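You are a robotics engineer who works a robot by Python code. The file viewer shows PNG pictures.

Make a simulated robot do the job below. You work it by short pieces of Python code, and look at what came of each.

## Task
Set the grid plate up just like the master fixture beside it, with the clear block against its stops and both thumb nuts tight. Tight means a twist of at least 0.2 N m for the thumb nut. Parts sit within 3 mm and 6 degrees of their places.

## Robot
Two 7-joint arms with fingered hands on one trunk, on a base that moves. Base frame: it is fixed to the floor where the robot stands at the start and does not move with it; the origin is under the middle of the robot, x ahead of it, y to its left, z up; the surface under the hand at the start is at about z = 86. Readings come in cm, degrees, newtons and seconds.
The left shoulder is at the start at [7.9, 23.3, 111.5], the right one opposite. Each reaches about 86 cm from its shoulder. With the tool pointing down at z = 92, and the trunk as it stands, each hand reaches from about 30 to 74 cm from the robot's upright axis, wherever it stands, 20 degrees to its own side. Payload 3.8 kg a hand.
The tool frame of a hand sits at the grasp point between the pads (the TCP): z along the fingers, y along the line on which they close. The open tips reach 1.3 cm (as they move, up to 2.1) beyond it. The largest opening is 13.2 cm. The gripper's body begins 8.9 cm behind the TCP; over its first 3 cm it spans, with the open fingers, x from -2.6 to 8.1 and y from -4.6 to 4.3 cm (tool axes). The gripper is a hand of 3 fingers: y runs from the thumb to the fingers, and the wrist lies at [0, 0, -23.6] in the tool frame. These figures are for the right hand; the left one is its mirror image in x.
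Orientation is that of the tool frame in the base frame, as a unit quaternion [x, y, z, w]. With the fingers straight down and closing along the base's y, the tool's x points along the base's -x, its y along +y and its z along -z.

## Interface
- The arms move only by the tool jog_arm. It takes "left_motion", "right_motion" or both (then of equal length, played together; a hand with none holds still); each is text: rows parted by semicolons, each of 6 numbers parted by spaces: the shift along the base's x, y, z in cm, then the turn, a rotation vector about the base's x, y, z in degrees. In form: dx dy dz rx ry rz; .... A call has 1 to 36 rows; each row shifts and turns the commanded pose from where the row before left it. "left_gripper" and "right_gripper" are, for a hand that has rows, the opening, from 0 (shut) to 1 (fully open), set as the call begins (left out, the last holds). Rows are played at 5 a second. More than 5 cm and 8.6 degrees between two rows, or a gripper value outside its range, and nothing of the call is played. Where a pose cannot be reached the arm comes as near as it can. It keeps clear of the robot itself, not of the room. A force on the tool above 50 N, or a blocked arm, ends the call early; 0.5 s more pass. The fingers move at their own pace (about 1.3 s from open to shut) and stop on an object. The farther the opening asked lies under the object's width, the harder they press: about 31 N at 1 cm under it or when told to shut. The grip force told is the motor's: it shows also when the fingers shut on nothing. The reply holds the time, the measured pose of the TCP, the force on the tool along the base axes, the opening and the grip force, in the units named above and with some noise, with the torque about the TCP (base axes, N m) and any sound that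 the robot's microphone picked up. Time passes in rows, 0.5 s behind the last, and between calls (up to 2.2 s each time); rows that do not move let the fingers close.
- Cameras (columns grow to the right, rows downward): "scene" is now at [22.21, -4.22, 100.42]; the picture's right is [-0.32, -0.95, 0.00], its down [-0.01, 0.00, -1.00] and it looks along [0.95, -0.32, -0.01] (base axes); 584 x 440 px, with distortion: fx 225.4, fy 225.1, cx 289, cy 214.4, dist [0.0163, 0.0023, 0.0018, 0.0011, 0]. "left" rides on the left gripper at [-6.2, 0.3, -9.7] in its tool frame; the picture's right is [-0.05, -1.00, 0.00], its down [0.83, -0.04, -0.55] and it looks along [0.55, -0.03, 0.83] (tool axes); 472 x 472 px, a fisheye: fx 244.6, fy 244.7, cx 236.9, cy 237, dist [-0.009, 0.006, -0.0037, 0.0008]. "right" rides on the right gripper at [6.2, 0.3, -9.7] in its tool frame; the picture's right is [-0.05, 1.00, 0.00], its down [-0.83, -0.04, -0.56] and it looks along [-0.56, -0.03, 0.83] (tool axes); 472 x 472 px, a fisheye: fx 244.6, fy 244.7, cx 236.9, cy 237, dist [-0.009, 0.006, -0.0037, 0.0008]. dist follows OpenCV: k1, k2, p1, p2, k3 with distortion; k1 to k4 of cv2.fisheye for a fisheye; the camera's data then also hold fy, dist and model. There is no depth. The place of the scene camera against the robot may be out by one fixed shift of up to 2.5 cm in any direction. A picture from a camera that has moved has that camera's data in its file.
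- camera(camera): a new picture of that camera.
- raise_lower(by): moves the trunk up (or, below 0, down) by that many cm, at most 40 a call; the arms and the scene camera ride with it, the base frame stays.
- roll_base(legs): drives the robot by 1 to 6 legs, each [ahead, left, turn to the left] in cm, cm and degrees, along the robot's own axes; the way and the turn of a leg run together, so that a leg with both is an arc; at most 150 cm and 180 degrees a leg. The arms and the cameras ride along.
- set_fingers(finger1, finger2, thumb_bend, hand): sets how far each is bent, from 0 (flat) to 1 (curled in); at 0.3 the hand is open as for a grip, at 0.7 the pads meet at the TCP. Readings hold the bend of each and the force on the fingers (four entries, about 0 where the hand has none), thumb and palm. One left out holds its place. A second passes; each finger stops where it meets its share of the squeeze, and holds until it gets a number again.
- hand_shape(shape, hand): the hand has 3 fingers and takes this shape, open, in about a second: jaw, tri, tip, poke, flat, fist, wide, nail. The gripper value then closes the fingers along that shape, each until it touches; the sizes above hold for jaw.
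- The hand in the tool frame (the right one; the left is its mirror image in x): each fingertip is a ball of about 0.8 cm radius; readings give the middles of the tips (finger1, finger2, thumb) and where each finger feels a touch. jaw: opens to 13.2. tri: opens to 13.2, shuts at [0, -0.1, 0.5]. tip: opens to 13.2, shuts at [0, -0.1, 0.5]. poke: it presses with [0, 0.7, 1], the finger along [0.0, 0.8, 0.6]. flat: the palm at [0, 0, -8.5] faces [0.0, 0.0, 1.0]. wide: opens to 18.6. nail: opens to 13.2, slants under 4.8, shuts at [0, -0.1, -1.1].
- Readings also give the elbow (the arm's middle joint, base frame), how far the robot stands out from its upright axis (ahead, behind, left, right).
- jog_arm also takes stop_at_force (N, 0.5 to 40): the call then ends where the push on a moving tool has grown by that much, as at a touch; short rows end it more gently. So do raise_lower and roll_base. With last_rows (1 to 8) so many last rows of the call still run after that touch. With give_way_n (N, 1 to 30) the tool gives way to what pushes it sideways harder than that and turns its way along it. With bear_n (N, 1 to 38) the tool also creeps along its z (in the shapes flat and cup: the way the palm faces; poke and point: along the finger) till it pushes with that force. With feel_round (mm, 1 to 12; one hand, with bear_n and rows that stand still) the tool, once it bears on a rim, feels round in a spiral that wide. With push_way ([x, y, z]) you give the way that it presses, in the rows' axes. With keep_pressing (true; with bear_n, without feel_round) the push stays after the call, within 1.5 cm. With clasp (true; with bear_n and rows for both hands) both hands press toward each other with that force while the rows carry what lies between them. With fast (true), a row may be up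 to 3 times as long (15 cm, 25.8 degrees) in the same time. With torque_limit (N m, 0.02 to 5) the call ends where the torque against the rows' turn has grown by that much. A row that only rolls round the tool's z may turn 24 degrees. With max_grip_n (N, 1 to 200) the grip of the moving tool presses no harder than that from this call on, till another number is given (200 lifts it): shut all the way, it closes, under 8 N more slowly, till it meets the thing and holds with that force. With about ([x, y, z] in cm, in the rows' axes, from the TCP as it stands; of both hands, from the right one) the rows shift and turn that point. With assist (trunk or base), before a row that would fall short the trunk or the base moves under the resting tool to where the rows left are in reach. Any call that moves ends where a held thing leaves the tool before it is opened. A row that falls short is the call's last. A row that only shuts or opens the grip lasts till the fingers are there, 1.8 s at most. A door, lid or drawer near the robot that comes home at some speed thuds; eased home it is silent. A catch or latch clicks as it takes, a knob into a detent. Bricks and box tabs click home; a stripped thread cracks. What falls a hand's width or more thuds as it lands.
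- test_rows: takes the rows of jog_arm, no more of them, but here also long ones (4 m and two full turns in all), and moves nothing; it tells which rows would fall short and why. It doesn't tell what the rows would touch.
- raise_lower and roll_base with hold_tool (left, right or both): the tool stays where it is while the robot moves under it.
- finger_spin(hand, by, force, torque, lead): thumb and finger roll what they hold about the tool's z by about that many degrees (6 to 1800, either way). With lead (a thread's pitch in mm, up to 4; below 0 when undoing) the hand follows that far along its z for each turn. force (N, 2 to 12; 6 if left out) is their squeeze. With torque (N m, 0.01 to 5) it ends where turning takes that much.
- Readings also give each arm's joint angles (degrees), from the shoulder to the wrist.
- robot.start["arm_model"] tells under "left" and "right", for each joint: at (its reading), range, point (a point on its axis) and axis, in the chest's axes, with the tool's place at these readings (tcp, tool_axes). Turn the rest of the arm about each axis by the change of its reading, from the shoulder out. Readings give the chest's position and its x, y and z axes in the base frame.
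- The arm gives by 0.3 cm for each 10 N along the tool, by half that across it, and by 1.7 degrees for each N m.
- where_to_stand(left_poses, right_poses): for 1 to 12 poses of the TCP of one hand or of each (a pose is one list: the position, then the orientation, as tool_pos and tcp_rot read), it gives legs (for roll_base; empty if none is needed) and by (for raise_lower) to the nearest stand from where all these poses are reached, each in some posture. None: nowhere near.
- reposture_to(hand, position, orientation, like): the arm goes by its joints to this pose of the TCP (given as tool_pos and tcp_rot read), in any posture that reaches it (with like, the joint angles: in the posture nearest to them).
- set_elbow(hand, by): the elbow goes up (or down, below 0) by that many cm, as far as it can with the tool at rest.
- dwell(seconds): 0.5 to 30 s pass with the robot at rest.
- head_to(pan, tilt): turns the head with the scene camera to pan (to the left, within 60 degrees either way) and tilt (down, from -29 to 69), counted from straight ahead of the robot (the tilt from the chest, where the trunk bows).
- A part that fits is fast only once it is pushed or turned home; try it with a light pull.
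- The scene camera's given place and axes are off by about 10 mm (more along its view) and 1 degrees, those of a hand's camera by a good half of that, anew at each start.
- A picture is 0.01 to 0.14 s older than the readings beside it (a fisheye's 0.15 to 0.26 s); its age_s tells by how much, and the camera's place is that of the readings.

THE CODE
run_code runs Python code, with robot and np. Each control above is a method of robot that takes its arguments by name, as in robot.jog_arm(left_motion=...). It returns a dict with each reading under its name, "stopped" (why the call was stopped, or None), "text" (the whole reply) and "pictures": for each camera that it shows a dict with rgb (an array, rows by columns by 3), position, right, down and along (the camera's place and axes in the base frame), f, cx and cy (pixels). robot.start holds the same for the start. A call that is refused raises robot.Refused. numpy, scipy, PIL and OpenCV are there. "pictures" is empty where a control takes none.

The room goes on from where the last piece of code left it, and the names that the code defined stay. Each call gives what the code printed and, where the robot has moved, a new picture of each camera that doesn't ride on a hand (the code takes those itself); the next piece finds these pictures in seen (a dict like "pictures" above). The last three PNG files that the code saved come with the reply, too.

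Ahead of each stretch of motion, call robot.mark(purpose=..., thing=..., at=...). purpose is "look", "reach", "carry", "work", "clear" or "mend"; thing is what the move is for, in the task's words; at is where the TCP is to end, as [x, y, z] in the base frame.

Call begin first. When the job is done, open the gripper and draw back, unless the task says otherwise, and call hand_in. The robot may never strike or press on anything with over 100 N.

Request:
begin()

```text
The code runs in /workdir/runs/start0.
t: 0.0
left_tool_pos: [43.83, 2.41, 98.79]
left_tcp_rot: [0.0, 1.0, -0.001, -0.001]
left_contact_force: [0.4, 0.6, 0.4]
left_torque: [-0.04, 0.02, 0.02]
left_gripper_width: 13.2
left_grip_force: 0.0
left_shape: jaw
left_bend: [0.3, 0.3, 0.3]
left_finger forces: [0.1, 0.0, 0.1, 0.0, 0.1, 0.1]
left_fingertips: [[-1.21, 7.34, 0.48], [1.2, 7.42, 0.49], [-0.03, -7.48, 0.4]]
left_joint angles: [129.3, 48.8, -81.6, 103.7, -69.7, 87.1, -7.7]
left_elbow: [37.36, 31.32, 122.99]
right_tool_pos: [40.86, -46.0, 111.67]
right_tcp_rot: [0.001, 1.0, 0.0, -0.001]
right_contact_force: [0.4, -0.7, 0.2]
right_torque: [0.0, -0.01, -0.02]
right_gripper_width: 13.2
right_grip_force: 0.0
right_shape: jaw
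right_bend: [0.3, 0.3, 0.3]
right_finger forces: [0.1, 0.2, 0.0, 0.0, 0.0, 0.1]
right_fingertips: [[1.28, 7.33, 0.61], [-1.23, 7.32, 0.42], [-0.02, -7.46, 0.49]]
right_joint angles: [18.5, 121.8, 23.2, 87.6, -59.3, 105.1, 105.2]
right_elbow: [12.66, -51.04, 125.81]
trunk travel left (down, up): [-40.0, 8.2]
robot x, y, heading: [-0.17, -0.28, 0.0]
stands out: [52.6, 28.0, 37.2, 58.2]
chest position: [3.35, -0.05, 110.09]
chest axes: [[0.9148, 0.0, -0.4039], [0.0, 1.0, 0.0], [0.4039, 0.0, 0.9148]]
head pan, tilt: [-18.9, 0.7]
at 0 s; pictures: scene
```

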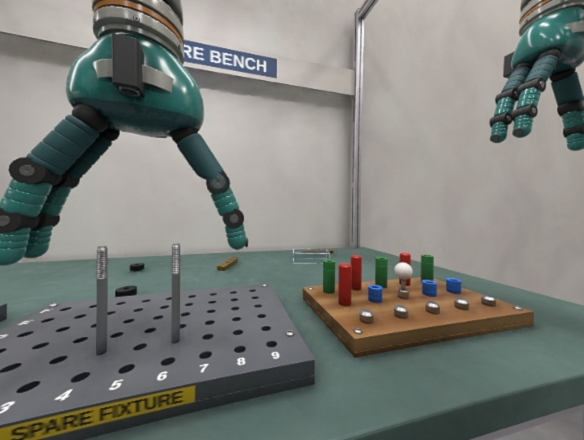

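```python
from PIL import Image
import cv2, json
print(robot.start.keys())
def save(p,name,scale=2):
    im=Image.fromarray(p['rgb']); im=im.resize((int(im.width*scale),int(im.height*scale)),Image.LANCZOS); im.save(name)
pics={}
for c in ['scene','left','right']:
    r=robot.camera(camera=c)
    p=r['pictures'][c]; pics[c]=p
    print(c,{k:v for k,v in p.items() if k!='rgb'})
    save(p,c+'.png')
print(r['text'])
print(robot.start['arm_model'])
```

```text
dict_keys(['stopped', 'text', 't', 'left_tool_pos', 'left_tcp_rot', 'left_contact_force', 'left_torque', 'left_gripper_width', 'left_grip_force', 'left_shape', 'left_bend', 'left_finger forces', 'left_fingertips', 'left_joint angles', 'left_elbow', 'right_tool_pos', 'right_tcp_rot', 'right_contact_force', 'right_torque', 'right_gripper_width', 'right_grip_force', 'right_shape', 'right_bend', 'right_finger forces', 'right_fingertips', 'right_joint angles', 'right_elbow', 'trunk travel left (down, up)', 'robot x, y, heading', 'stands out', 'chest position', 'chest axes', 'head pan, tilt', 'pictures', 'arm_model'])
scene {'position': array([ 22.21,  -4.22, 100.42]), 'right': array([-0.324 , -0.9461,  0.    ]), 'down': array([-0.0112,  0.0038, -0.9999]), 'along': array([ 0.946 , -0.324 , -0.0118]), 'f': 225.4, 'cx': 289.0, 'cy': 214.4, 'fy': 225.1, 'dist': array([0.0163, 0.0023, 0.0018, 0.0011, 0.    ]), 'model': 'radial', 'age_s': 0.02}
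left {'position': array([ 50.04,   2.65, 108.45]), 'right': array([ 5.130e-02, -9.987e-01,  9.000e-04]), 'down': array([-0.8304, -0.0423,  0.5556]), 'along': array([-0.5548, -0.0293, -0.8315]), 'f': 244.6, 'cx': 236.9, 'cy': 237.0, 'fy': 244.7, 'dist': array([-0.009 ,  0.006 , -0.0037,  0.0008]), 'model': 'fisheye', 'age_s': 0.231}
right {'position': array([ 34.76, -45.46, 121.33]), 'right': array([ 5.380e-02,  9.986e-01, -4.000e-04]), 'down': array([ 0.8307, -0.0445,  0.5551]), 'along': array([ 0.5542, -0.0303, -0.8318]), 'f': 244.6, 'cx': 236.9, 'cy': 237.0, 'fy': 244.7, 'dist': array([-0.009 ,  0.006 , -0.0037,  0.0008]), 'model': 'fisheye', 'age_s': 0.241}
taken
{'left': {'at': [129.3, 48.77, -81.58, 103.69, -69.72, 87.12, -7.73], 'range': [[-66.0, 170.0], [-23.0, 147.0], [-147.0, 147.0], [2.0, 144.0], [-164.0, 164.0], [-115.0, 115.0], [-172.0, 172.0]], 'point': [[2.0, 17.39, 0.0], [3.58, 23.31, 3.18], [9.95, 26.6, 9.67], [25.74, 31.53, 25.3], [29.22, 22.43, 27.44], [32.12, 2.4, 27.62], [34.34, 2.4, 22.59]], 'axis': [[0.0, -0.9553, -0.2955], [-0.6334, -0.2287, 0.7393], [-0.6592, -0.3408, -0.6703], [0.6859, 0.0927, -0.7218], [-0.1434, 0.9896, -0.0091], [0.9069, 0.1351, 0.399], [-0.4028, 0.0009, 0.9153]], 'slides': [False, False, False, False, False, False, False], 'tcp': [41.64, 2.38, 5.99], 'tool_axes': [[-0.9153, -0.0007, -0.4028], [-0.0002, 1.0, -0.0011], [0.4028, -0.0009, -0.9153]]}, 'right': {'at': [18.53, 121.82, 23.17, 87.62, -59.3, 105.11, 105.22], 'range': [[-66.0, 170.0], [-23.0, 147.0], [-147.0, 147.0], [2.0, 144.0], [-164.0, 164.0], [-115.0, 115.0], [-172.0, 172.0]], 'point': [[2.0, -17.39, 0.0], [2.65, -24.26, 0.1], [1.87, -32.52, 5.08], [2.28, -50.93, 18.46], [9.06, -51.08, 25.77], [24.17, -45.98, 38.22], [26.4, -45.98, 33.19]], 'axis': [[0.0, -0.9553, 0.2955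], [-0.9481, -0.0939, -0.3036], [-0.0803, -0.8536, 0.5148], [-0.6558, 0.4342, 0.6176], [0.7467, 0.2523, 0.6155], [-0.239, 0.9653, -0.1057], [0.4046, 0.0, -0.9145]], 'slides': [False, False, False, False, False, False, False], 'tcp': [33.73, -45.98, 16.61], 'tool_axes': [[-0.9145, 0.0012, -0.4046], [0.0011, 1.0, 0.0005], [0.4046, 0.0, -0.9145]]}}
at 0 s; pictures: scene.png, left.png, right.png
```

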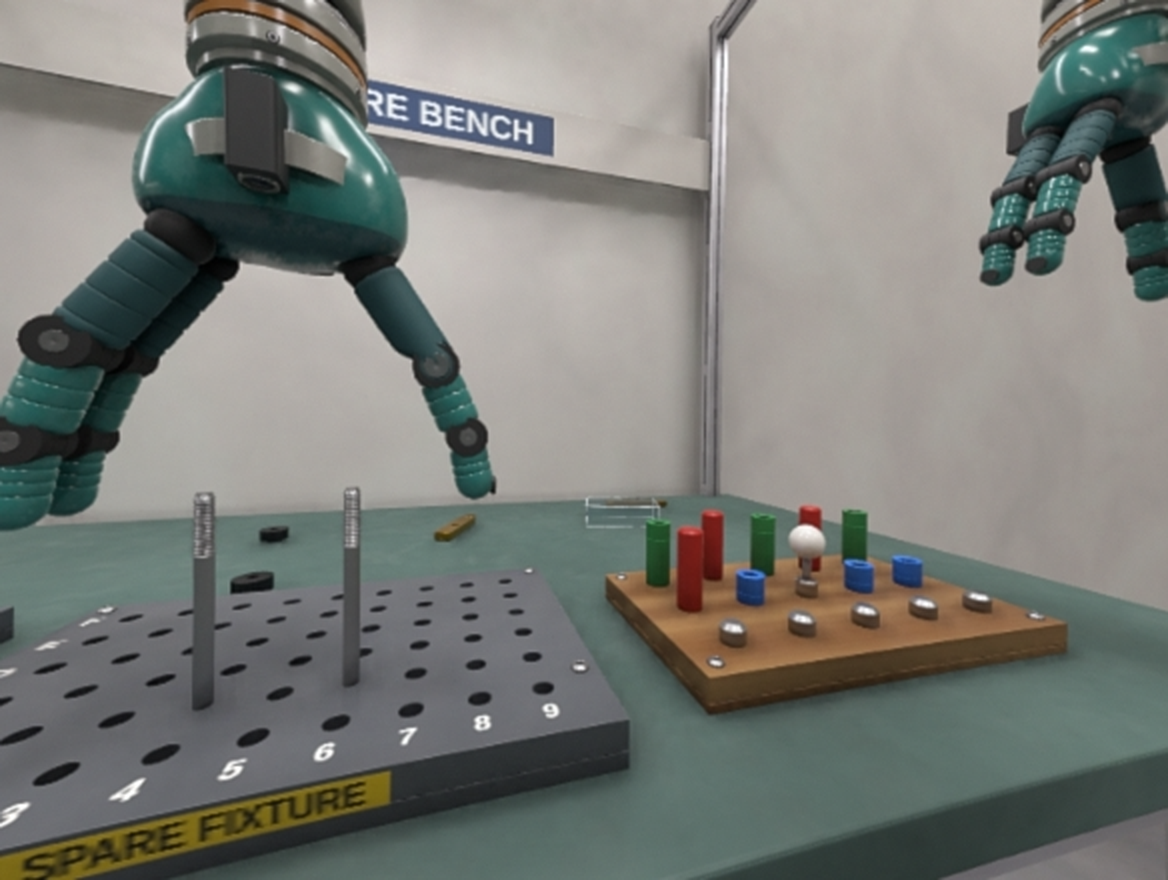

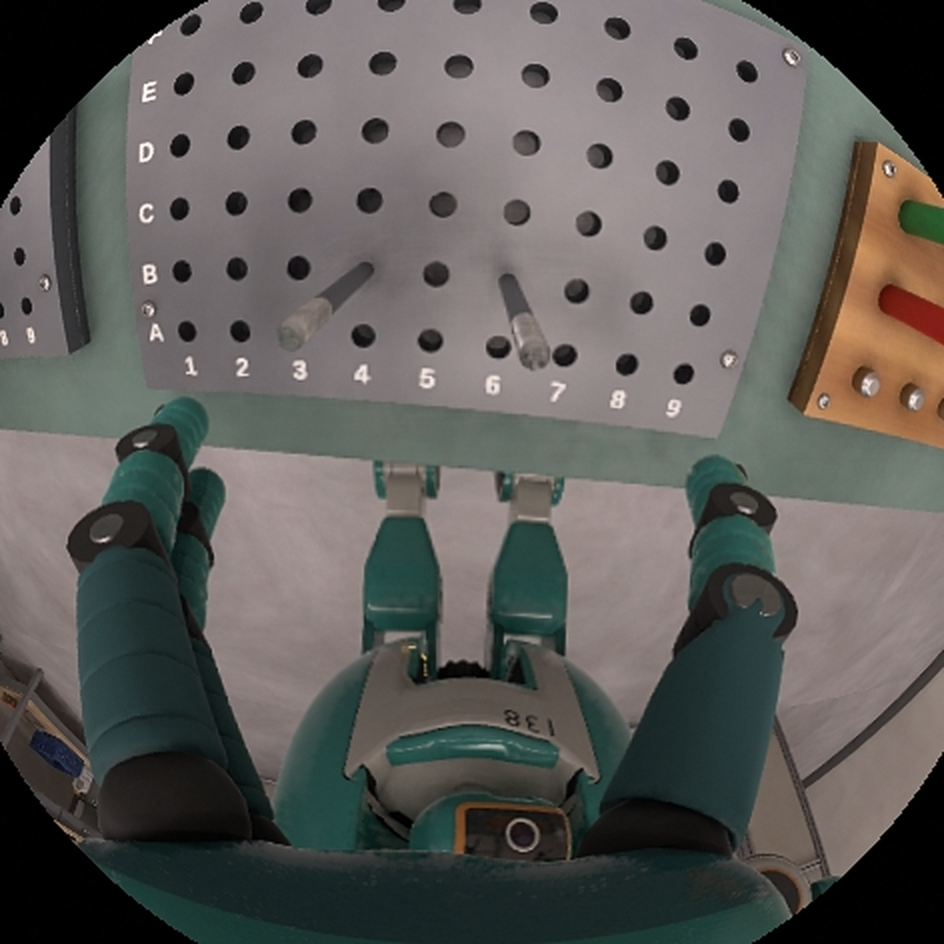

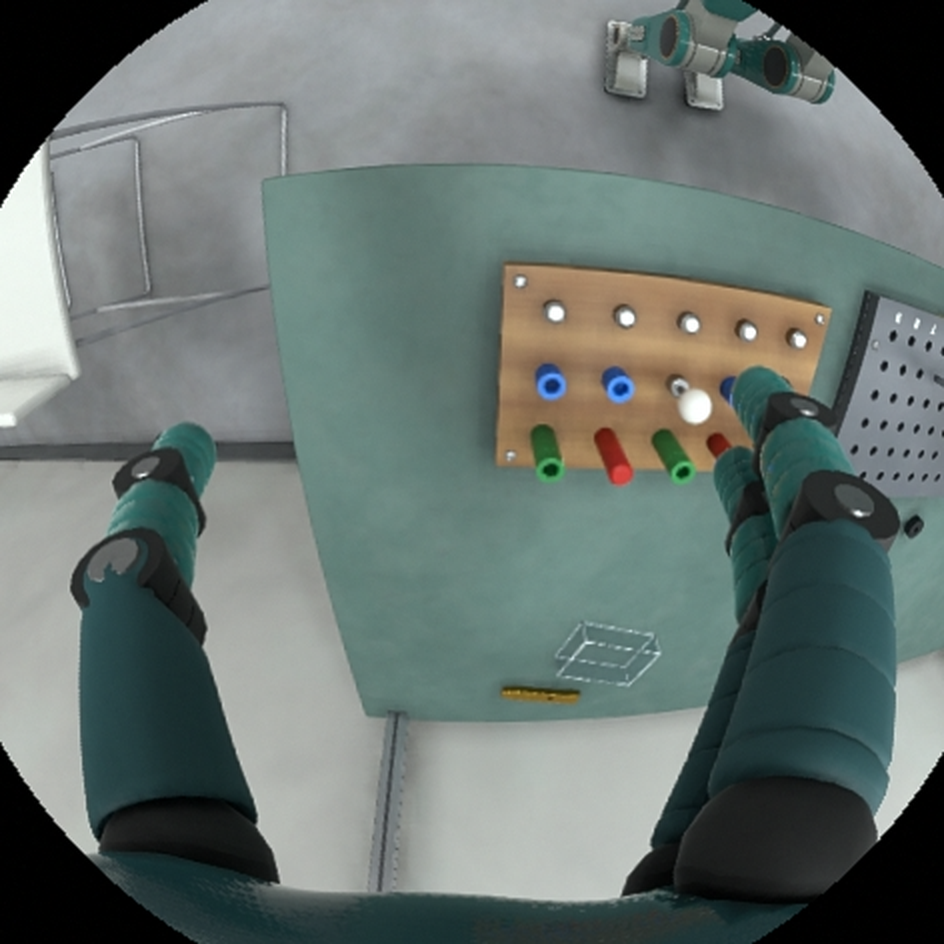

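```python
robot.mark(purpose="look", thing="master fixture", at=[43.8,2.4,98.8])
r=robot.head_to(pan=35,tilt=15)
print(r['text'])
r=robot.camera(camera='scene'); p=r['pictures']['scene']; pics['scene1']=p
print({k:v for k,v in p.items() if k!='rgb'})
save(p,'scene.png',2.5)
```

```text
t: 1.6
left_tool_pos: [43.83, 2.41, 98.79]
left_tcp_rot: [0.0, 1.0, -0.001, -0.001]
left_contact_force: [-1.1, 0.6, -0.5]
left_torque: [-0.04, -0.01, 0.0]
left_gripper_width: 13.2
left_grip_force: 0.0
left_shape: jaw
left_bend: [0.3, 0.3, 0.3]
left_finger forces: [0.1, 0.0, 0.2, 0.0, 0.1, 0.1]
left_fingertips: [[-1.21, 7.34, 0.48], [1.2, 7.42, 0.49], [-0.03, -7.48, 0.4]]
left_joint angles: [129.3, 48.8, -81.6, 103.7, -69.7, 87.1, -7.7]
left_elbow: [37.36, 31.32, 122.99]
right_tool_pos: [40.86, -46.0, 111.67]
right_tcp_rot: [0.001, 1.0, 0.0, -0.001]
right_contact_force: [-0.9, -0.6, 0.7]
right_torque: [0.01, -0.03, 0.01]
right_gripper_width: 13.2
right_grip_force: 0.1
right_shape: jaw
right_bend: [0.3, 0.3, 0.3]
right_finger forces: [0.0, 0.0, 0.0, 0.0, 0.1, 0.1]
right_fingertips: [[1.28, 7.33, 0.61], [-1.23, 7.32, 0.42], [-0.02, -7.46, 0.49]]
right_joint angles: [18.5, 121.8, 23.2, 87.6, -59.3, 105.1, 105.2]
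right_elbow: [12.66, -51.04, 125.81]
trunk travel left (down, up): [-40.0, 8.2]
robot x, y, heading: [-0.17, -0.28, 0.0]
stands out: [52.6, 28.0, 37.2, 58.2]
chest position: [3.35, -0.05, 110.09]
chest axes: [[0.9148, 0.0, -0.4039], [0.0, 1.0, 0.0], [0.4039, 0.0, 0.9148]]
head pan, tilt: [35.0, 14.9]
{'position': array([20.7 ,  7.58, 97.14]), 'right': array([ 0.5737, -0.8191,  0.    ]), 'down': array([-0.2107, -0.1476, -0.9664]), 'along': array([ 0.7915,  0.5544, -0.2572]), 'f': 225.4, 'cx': 289.0, 'cy': 214.4, 'fy': 225.1, 'dist': array([0.0163, 0.0023, 0.0018, 0.0011, 0.    ]), 'model': 'radial', 'age_s': 0.049}
at 2 s; pictures: scene, scene.png
```

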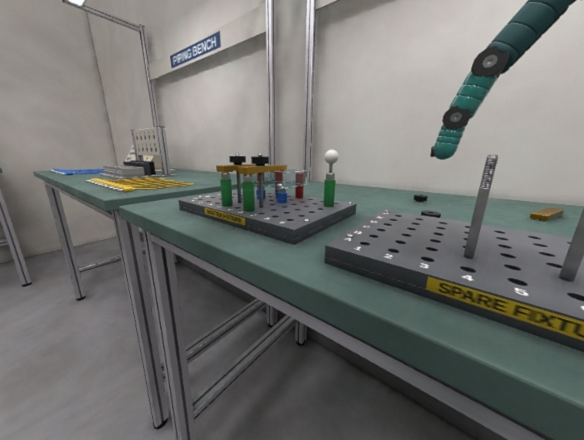

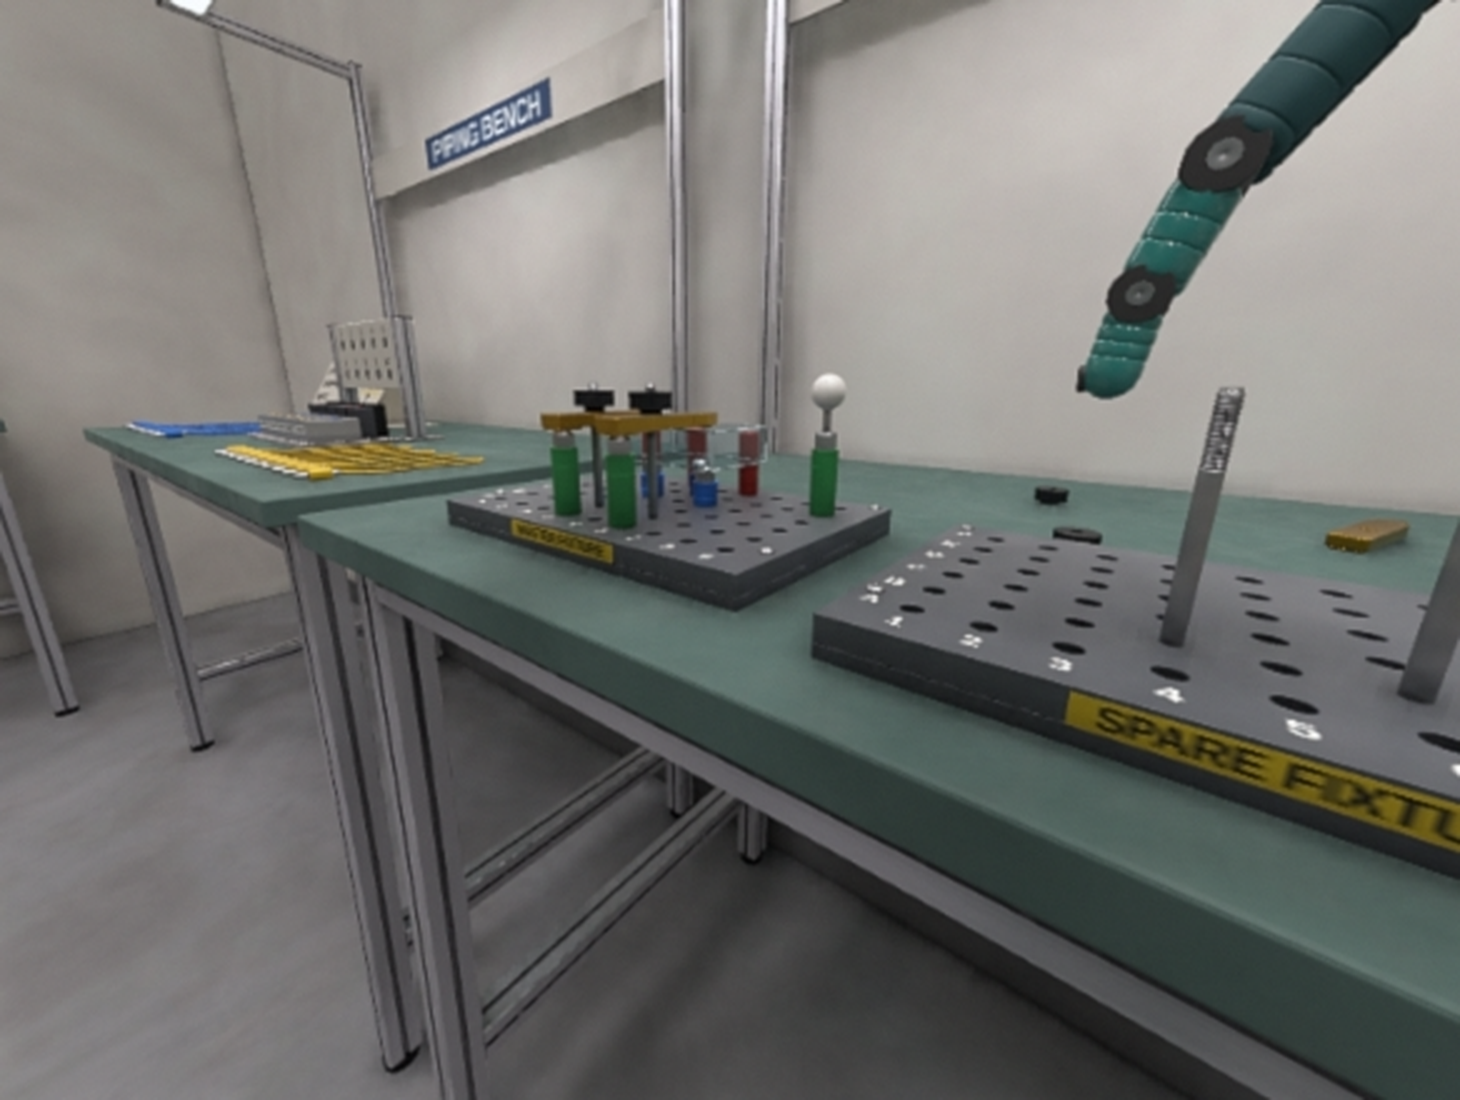

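```python
def grab(c,n=6):
    acc=None
    for i in range(n):
        p=robot.camera(camera=c)['pictures'][c]
        acc=p['rgb'].astype(np.float32) if acc is None else acc+p['rgb']
    q=dict(p); q['rgb']=np.clip(acc/n+0.5,0,255).astype(np.uint8); q['fl']=acc/n
    return q
def crop(p,x0,y0,x1,y1,name,s=None,grid=True,gamma=1.0):
    if s is None: s=int(min(1400/(x1-x0),1100/(y1-y0)))
    im=p['rgb'][y0:y1,x0:x1]
    if gamma!=1: im=(255*(im/255.)**gamma).astype(np.uint8)
    im=cv2.resize(im,None,fx=s,fy=s,interpolation=cv2.INTER_CUBIC)
    if grid:
        st=10 if (x1-x0)<200 else 20
        for x in range((x0//st+1)*st,x1,st):
            X=int((x-x0+0.5)*s); cv2.line(im,(X,0),(X,8),(255,255,0),1); cv2.putText(im,str(x),(X-12,20),cv2.FONT_HERSHEY_SIMPLEX,0.4,(255,255,0),1)
        for y in range((y0//st+1)*st,y1,st):
            Y=int((y-y0+0.5)*s); cv2.line(im,(0,Y),(8,Y),(255,255,0),1); cv2.putText(im,str(y),(10,Y+4),cv2.FONT_HERSHEY_SIMPLEX,0.4,(255,255,0),1)
    Image.fromarray(im).save(name); return im
S1=grab('scene',8); L0=grab('left',6); R0=grab('right',6)
crop(S1,170,135,365,255,'a.png')
crop(pics['scene'],290,235,545,365,'b.png')
crop(R0,235,110,472,370,'c.png')
```

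```text
at 2 s; pictures: a.png, b.png, c.png
```

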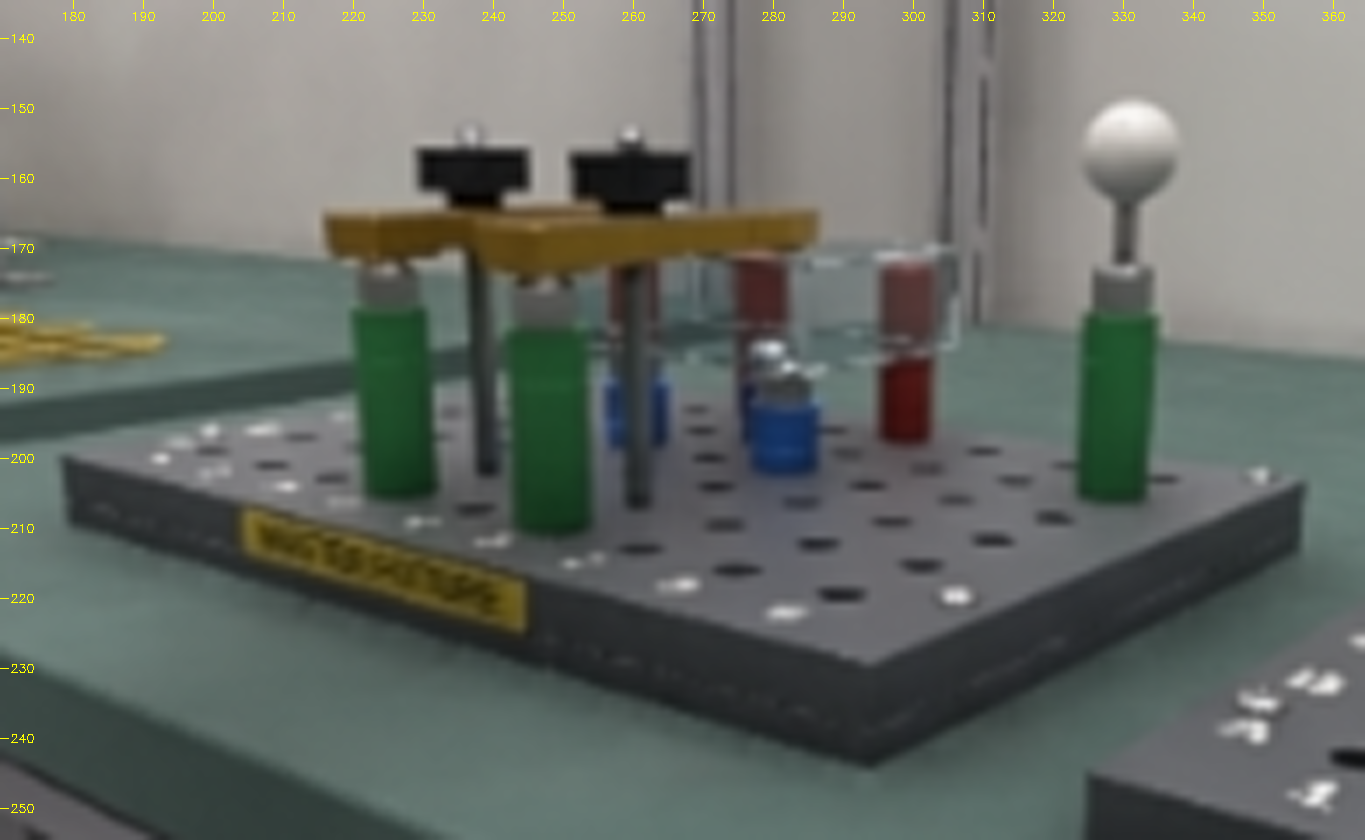

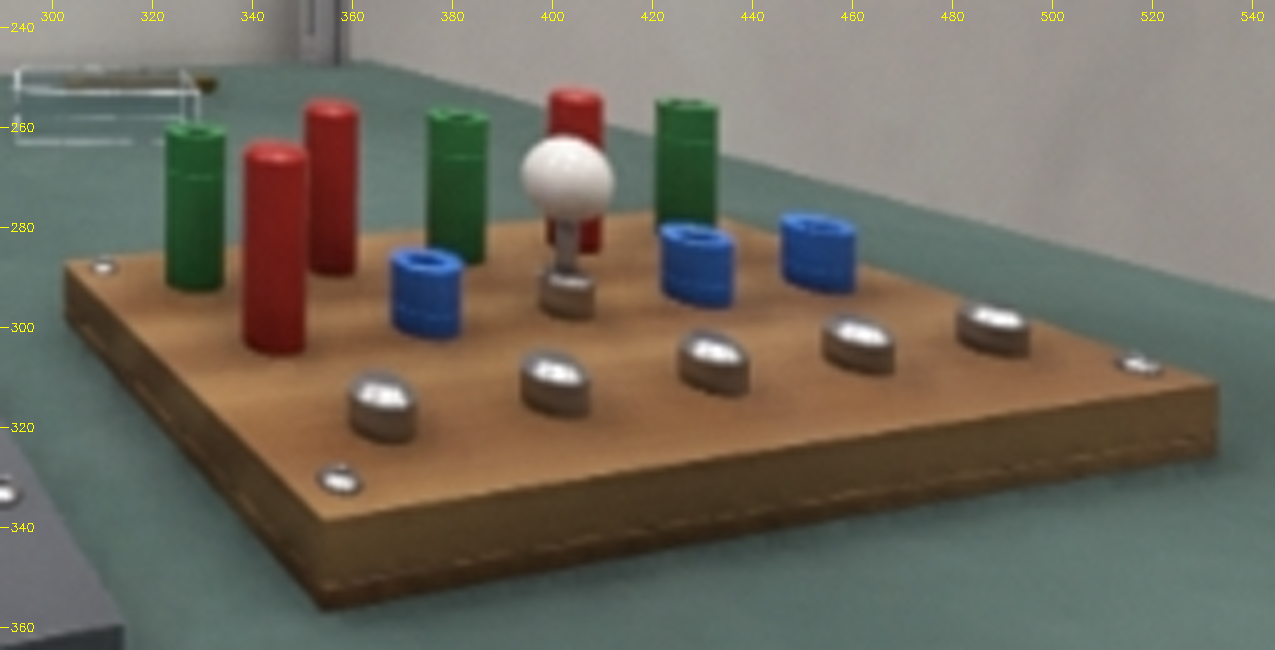

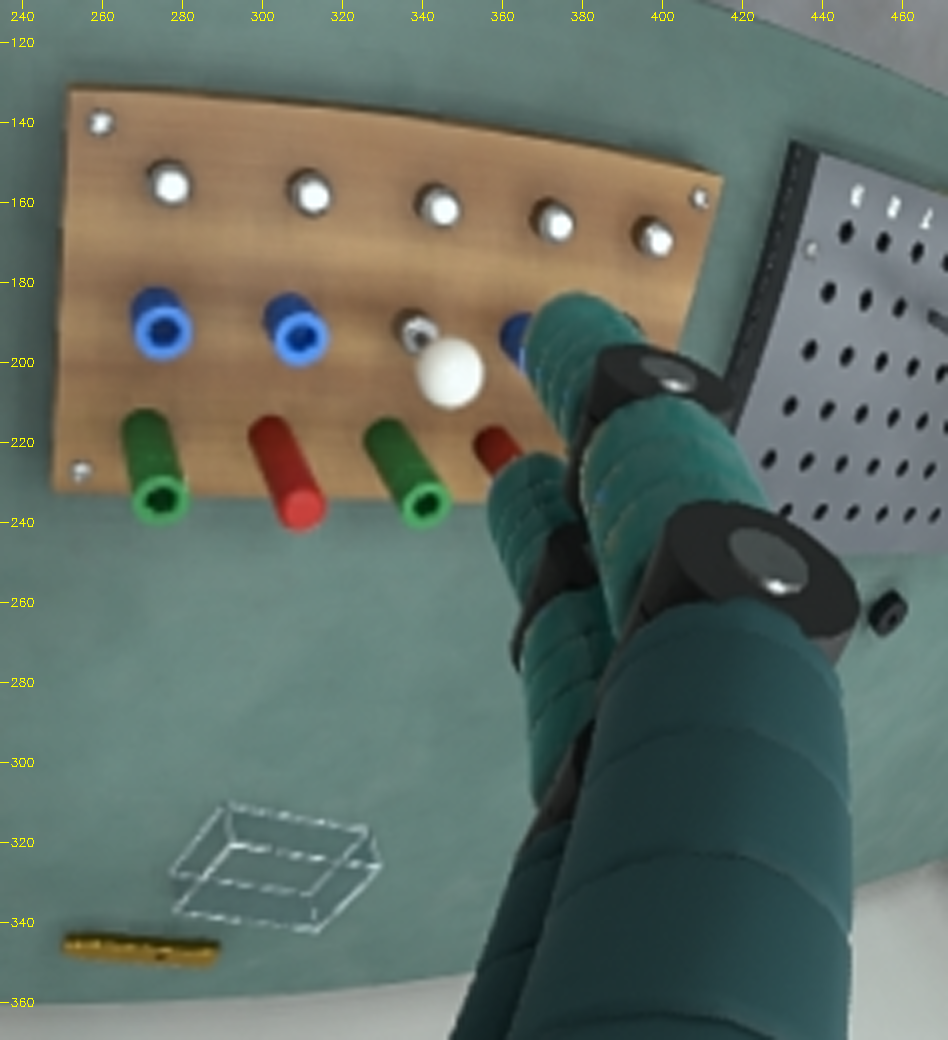

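```python
from scipy.spatial.transform import Rotation as Rot
from scipy.optimize import least_squares
np.set_printoptions(precision=3,suppress=True,linewidth=160)
def camR(p):
    M=np.array([p['right'],p['down'],p['along']],float).T
    u,s,vt=np.linalg.svd(M); return u@vt
def projc(p,Xc):
    Xc=np.atleast_2d(Xc); d=p['dist']
    if p['model']=='fisheye':
        r=np.hypot(Xc[:,0],Xc[:,1]); th=np.arctan2(r,Xc[:,2])
        td=th*(1+d[0]*th**2+d[1]*th**4+d[2]*th**6+d[3]*th**8)
        k=td/np.maximum(r,1e-9); x=Xc[:,0]*k; y=Xc[:,1]*k
    else:
        a=Xc[:,0]/Xc[:,2]; b=Xc[:,1]/Xc[:,2]; r2=a*a+b*b
        k=1+d[0]*r2+d[1]*r2**2+d[4]*r2**3
        x=a*k+2*d[2]*a*b+d[3]*(r2+2*a*a); y=b*k+d[2]*(r2+2*b*b)+2*d[3]*a*b
    return np.c_[p['f']*x+p['cx'],p['fy']*y+p['cy']]
def pose(p):
    return (p['Rc'],p['tc']) if 'Rc' in p else (camR(p),np.array(p['position'],float))
def proj(p,X):
    R,t=pose(p); return projc(p,(np.atleast_2d(X)-t)@R)
def rayc(p,uv):
    uv=np.atleast_2d(np.array(uv,float)); d=p['dist']
    x=(uv[:,0]-p['cx'])/p['f']; y=(uv[:,1]-p['cy'])/p['fy']
    if p['model']=='fisheye':
        td=np.hypot(x,y); th=td.copy()
        for i in range(12): th=td/(1+d[0]*th**2+d[1]*th**4+d[2]*th**6+d[3]*th**8)
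        k=np.sin(th)/np.maximum(td,1e-9); v=np.c_[x*k,y*k,np.cos(th)]
    else:
        a,b=x.copy(),y.copy()
        for i in range(20):
            r2=a*a+b*b; k=1+d[0]*r2+d[1]*r2**2+d[4]*r2**3
            a,b=(x-2*d[2]*a*b-d[3]*(r2+2*a*a))/k,(y-d[2]*(r2+2*b*b)-2*d[3]*a*b)/k
        v=np.c_[a,b,np.ones_like(a)]; v/=np.linalg.norm(v,axis=1)[:,None]
    return v
def ray(p,uv):
    R,t=pose(p); return t,rayc(p,uv)@R.T
def onz(p,uv,z):
    t,v=ray(p,uv); return t+v*((z-t[2])/v[:,2])[:,None]
def tri(obs):
    A=np.zeros((3,3)); b=np.zeros(3)
    for p,uv in obs:
        t,v=ray(p,uv); v=v[0]; M=np.eye(3)-np.outer(v,v); A+=M; b+=M@t
    X=np.linalg.solve(A,b); return X,[ (proj(p,X)[0]-np.array(uv)).round(1) for p,uv in obs]
S0=pics['scene']
print('A9',tri([(L0,(341.5,186.7)),(S0,(271.3,343.7)),(R0,(446,167))]))
print('A4',tri([(L0,(181.3,167.3)),(S0,(80,376.7)),(S1,(467.7,269.3))]))
print('A5',tri([(L0,(214.7,169.7)),(S0,(126.3,368.5)),(S1,(517.5,281.6))]))
print('A1',tri([(L0,(93.3,165.3)),(S1,(364.5,243))]))
print('stud4 top',tri([(L0,(145,167.5)),(S0,(102,247)),(S1,(492.5,155.5))]))
print('stud6 top',tri([(L0,(267.5,177.5)),(S0,(175.7,244.3))]))
for z in (86,86.5,87,88):
    print(z,onz(L0,[(93.3,165.3),(214.7,169.7),(341.5,186.7),(229,33),(373,35.5)],z))
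print('master corners',onz(S1,[(178.5,200),(293.5,229.5),(355.5,203.5)],86.3))
crop(L0,0,0,472,236,'a.png',s=3)
```

```text
A9 (array([42.929, -8.523, 88.182]), [array([ 8.9, -1.2]), array([-10.6,  -0.5]), array([-1. , -3.9])])
A4 (array([43.67 ,  5.867, 87.972]), [array([14.8, -1.8]), array([-13.2,   3.3]), array([-8.6, -4.9])])
A5 (array([43.394,  2.935, 87.927]), [array([14.8, -0.4]), array([-12.5,   4.2]), array([-10.2,  -4.6])])
A1 (array([44.233, 14.821, 88.32 ]), [array([ 9.4, -2.3]), array([-6.8, -5.9])])
stud4 top (array([46.793,  5.611, 97.384]), [array([25.8, -6. ]), array([-8.7, -0.6]), array([-8.7, -4.6])])
stud6 top (array([46.191, -0.004, 97.197]), [array([19.3, -0.6]), array([-11.3,   1.7])])
86 [[43.382 17.479 86.   ]
 [42.675  4.378 86.   ]
 [41.91  -8.705 86.   ]
 [55.698  3.591 86.   ]
 [58.178 -9.61  86.   ]]
86.5 [[43.531 17.148 86.5  ]
 [42.839  4.34  86.5  ]
 [42.091 -8.452 86.5  ]
 [55.572  3.57  86.5  ]
 [57.996 -9.337 86.5  ]]
87 [[43.679 16.818 87.   ]
 [43.003  4.301 87.   ]
 [42.272 -8.199 87.   ]
 [55.446  3.549 87.   ]
 [57.815 -9.064 87.   ]]
88 [[43.975 16.158 88.   ]
 [43.331  4.224 88.   ]
 [42.634 -7.693 88.   ]
 [55.194  3.507 88.   ]
 [57.453 -8.518 88.   ]]
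master corners [[49.829 61.154 86.3  ]
 [47.255 25.359 86.3  ]
 [70.715 24.093 86.3  ]]
at 2 s; pictures: a.png
```

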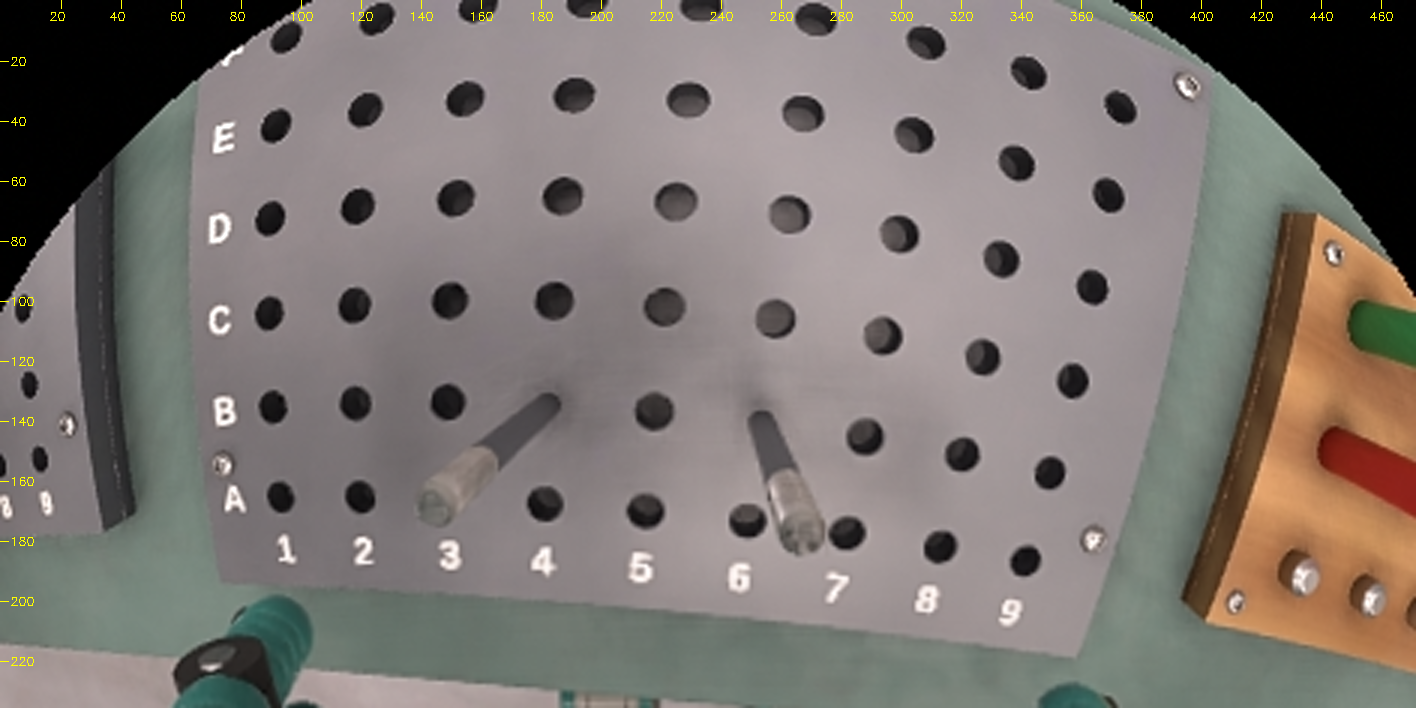

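```python
print('nut1',onz(R0,[(456,262)],86.6), onz(S0,[(126,291)],86.8), onz(S1,[(431,214)],86.8))
print('nut2',onz(S0,[(137,267)],86.6), onz(S1,[(420.5,198)],86.6))
print('strap1',onz(S0,[(221,268),(234,259)],86.4), onz(S1,[(538,217),(557,211)],86.4))
print('strap2',onz(R0,[(251,345),(289,348)],86.4))
print('block',onz(R0,[(291.5,311),(326,316.5),(313,333),(277.5,327.5)],86))
print('block top',onz(R0,[(293,321),(329.5,326),(314,342),(278.5,337)],88.4))
print('rack',onz(R0,[(251.5,131),(415,153.5),(247.5,232)],88))
print('buttons',onz(R0,[(277,155),(312,157),(344,160.5),(372.5,164.5),(398,168.5)],88.6))
print('blue',onz(R0,[(275,192),(309.5,194)],90))
print('back',onz(R0,[(274.5,234),(310,236.5),(341,235)],92.3))
print(robot.test_rows(left_motion="10 35 7 0 0 0")['text'])
```

```text
nut1 [[69.049 11.296 86.6  ]] [[68.252  9.693 86.8  ]] [[67.373  9.334 86.8  ]]
nut2 [[88.28  13.447 86.6  ]] [[85.006 12.709 86.6  ]]
strap1 [[ 80.81   -6.374  86.4  ]
 [ 90.684 -10.426  86.4  ]] [[77.5   -5.705 86.4  ]
 [85.722 -9.772 86.4  ]]
strap2 [[ 93.168 -44.828  86.4  ]
 [ 96.293 -34.122  86.4  ]]
block [[ 79.547 -35.233  86.   ]
 [ 83.122 -25.98   86.   ]
 [ 90.099 -28.149  86.   ]
 [ 85.915 -38.106  86.   ]]
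block top [[ 80.291 -35.17   88.4  ]
 [ 84.038 -25.455  88.4  ]
 [ 90.936 -28.198  88.4  ]
 [ 86.692 -38.061  88.4  ]]
rack [[ 40.033 -43.811  88.   ]
 [ 42.076 -16.586  88.   ]
 [ 56.088 -44.918  88.   ]]
buttons [[ 43.397 -40.456  88.6  ]
 [ 43.686 -35.433  88.6  ]
 [ 44.072 -30.415  88.6  ]
 [ 44.46  -25.388  88.6  ]
 [ 44.804 -20.232  88.6  ]]
blue [[ 48.38  -40.891  90.   ]
 [ 48.809 -35.841  90.   ]]
back [[ 53.875 -41.141  92.3  ]
 [ 54.589 -35.793  92.3  ]
 [ 54.582 -30.778  92.3  ]]
every row is in reach
left fingertips at the last pose, as now bent (base frame): [[55.1, 44.8, 105.2], [52.7, 44.8, 105.2], [53.9, 29.9, 105.3]]
at 2 s; pictures: scene
```

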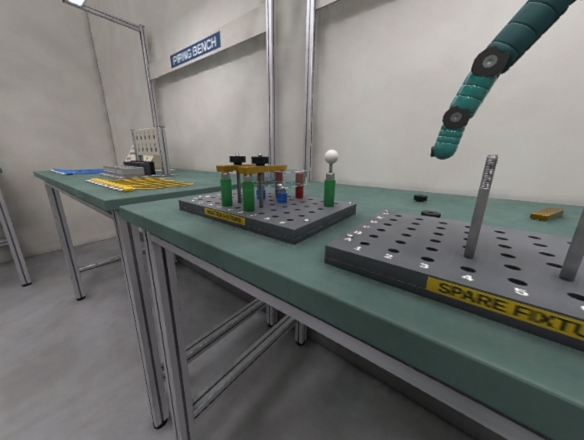

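```python
from scipy.spatial.transform import Slerp
ST={'r':r}
ST['r']=robot.start
LOG=[]
def upd(r):
    if 'left_tool_pos' in r: ST['r']=r
    LOG.append({k:v for k,v in r.items() if k not in('pictures',)})
    return r
def cur(h):
    r=ST['r']; return np.array(r[h+'_tool_pos'],float),Rot.from_quat(r[h+'_tcp_rot'])
def brief(r,h):
    p,R=cur(h)
    print('t',r['t'],'stopped:',r['stopped'],'| pos',p,'z',R.as_matrix()[:,2],'y',R.as_matrix()[:,1],'| F',r[h+'_contact_force'],'T',r[h+'_torque'],'| w',r[h+'_gripper_width'],'g',r[h+'_grip_force'],'| J',r[h+'_joint angles'])
    known=('t:','left_','right_','trunk travel','robot x','stands out','chest ','head pan')
    for l in r['text'].split('\n'):
        if not l.startswith(known): print('   >>',l)
DOWN=Rot.from_quat([0,1,0,0])
def ori(yaw=0,tilt=(0,0,0)):
    return Rot.from_rotvec(tilt,degrees=True)*Rot.from_euler('z',yaw,degrees=True)*DOWN
def path(p0,R0_,wps,R1=None,v=4.0,w=7.0,rnd=3.0,n=None,rspan=(0,1)):
    P=[np.array(p0,float)]+[np.array(q,float) for q in wps]
    pts=[P[0]]
    for i in range(1,len(P)-1):
        a,b,c=P[i-1],P[i],P[i+1]; la=np.linalg.norm(a-b); lc=np.linalg.norm(c-b)
        if la<1e-6 or lc<1e-6: continue
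        s=b+(a-b)/la*min(rnd,la*0.5); e=b+(c-b)/lc*min(rnd,lc*0.5)
        for t in np.linspace(0,1,12): pts.append((1-t)**2*s+2*t*(1-t)*b+t*t*e)
    pts.append(P[-1]); pts=np.array(pts)
    L=np.r_[0,np.cumsum(np.linalg.norm(np.diff(pts,axis=0),axis=1))]
    if R1 is None: R1=R0_
    rv=(R1*R0_.inv()).as_rotvec(degrees=True); ang=np.linalg.norm(rv)
    def prof(n):
        if n<=2: return np.linspace(0,1,n+1)
        k=np.arange(n)+0.5; sp=np.minimum(1,np.minimum(k/2.0,(n-k)/2.5)); return np.r_[0,np.cumsum(sp)]/sp.sum()
    def mk(n):
        u=prof(n)
        Q=np.c_[[np.interp(u*L[-1],L,pts[:,i]) for i in range(3)]].T if L[-1]>1e-9 else np.tile(pts[0],(n+1,1))
        ur=np.clip((u-rspan[0])/(rspan[1]-rspan[0]),0,1)
        return np.c_[np.diff(Q,axis=0),np.outer(np.diff(ur),rv)]
    if n is None:
        n=1
        while True:
            rows=mk(n)
            if np.linalg.norm(rows[:,:3],axis=1).max()<=v and np.linalg.norm(rows[:,3:],axis=1).max()<=w: break
            n+=1
    return mk(n)
def fmt(rows): return '; '.join(' '.join('%.3f'%x for x in row) for row in np.atleast_2d(rows))
def jog(h,rows,grip=None,quiet=False,**kw):
    a={h+'_motion':fmt(rows)}
    if grip is not None: a[h+'_gripper']=float(grip)
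    r=upd(robot.jog_arm(**a,**kw))
    if not quiet: brief(r,h)
    return r
def go(h,wps,R1=None,grip=None,v=4.0,w=7.0,rnd=3.0,test=False,rspan=(0,1),**kw):
    p,R=cur(h); rows=path(p,R,wps,R1,v,w,rnd,rspan=rspan)
    if test:
        print(len(rows),robot.test_rows(**{h+'_motion':fmt(rows)})['text']); return rows
    return jog(h,rows,grip,**kw)
VIEWS=[]
def snap(c,n=4,tag=''):
    q=grab(c,n)
    if c!='scene':
        q['tp'],q['tR']=cur(c); q['tips']=np.array(ST['r'][c+'_fingertips'])
    q['cam']=c; q['tag']=tag; q['base']=ST['r']['robot x, y, heading']; VIEWS.append(q); return q
for q,c in((L0,'left'),(R0,'right')):
    q['tp'],q['tR']=cur(c); q['tips']=np.array(ST['r'][c+'_fingertips']); q['cam']=c
robot.mark(purpose="look", thing="master fixture", at=[54,35,104])
r=go('left',[(45,4,104),(54,35,104)])
L1=snap('left',6,'master')
print({k:v for k,v in L1.items() if k not in('rgb','fl')})
crop(L1,0,0,472,300,'a.png',s=3)
```

```text
t 4.4 stopped: None | pos [ 53.95  34.92 103.87] z [-0.002 -0.002 -1.   ] y [-0.     1.    -0.002] | F [0.3, 0.2, 1.1] T [-0.01, 0.0, 0.0] | w 13.2 g 0.0 | J [121.5, 81.5, -79.4, 83.6, -73.8, 101.0, -59.5]
   >> left joints allow a turn about the tool's z of: [110.0, -230.0]
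{'position': array([ 60.25,  35.15, 113.63]), 'right': array([ 0.051, -0.999,  0.002]), 'down': array([-0.831, -0.041,  0.555]), 'along': array([-0.554, -0.03 , -0.832]), 'f': 244.6, 'cx': 236.9, 'cy': 237.0, 'fy': 244.7, 'dist': array([-0.009,  0.006, -0.004,  0.001]), 'model': 'fisheye', 'age_s': 0.237, 'tp': array([ 53.95,  34.92, 103.87]), 'tR': Rotation.from_matrix(array([[-1.   , -0.   , -0.002],
                            [ 0.   ,  1.   , -0.002],
                            [ 0.002, -0.002, -1.   ]])), 'tips': array([[-1.21,  7.34,  0.48],
       [ 1.2 ,  7.42,  0.49],
       [-0.03, -7.48,  0.4 ]]), 'cam': 'left', 'tag': 'master', 'base': [-0.17, -0.28, 0.0]}
at 4 s; pictures: scene, a.png
```

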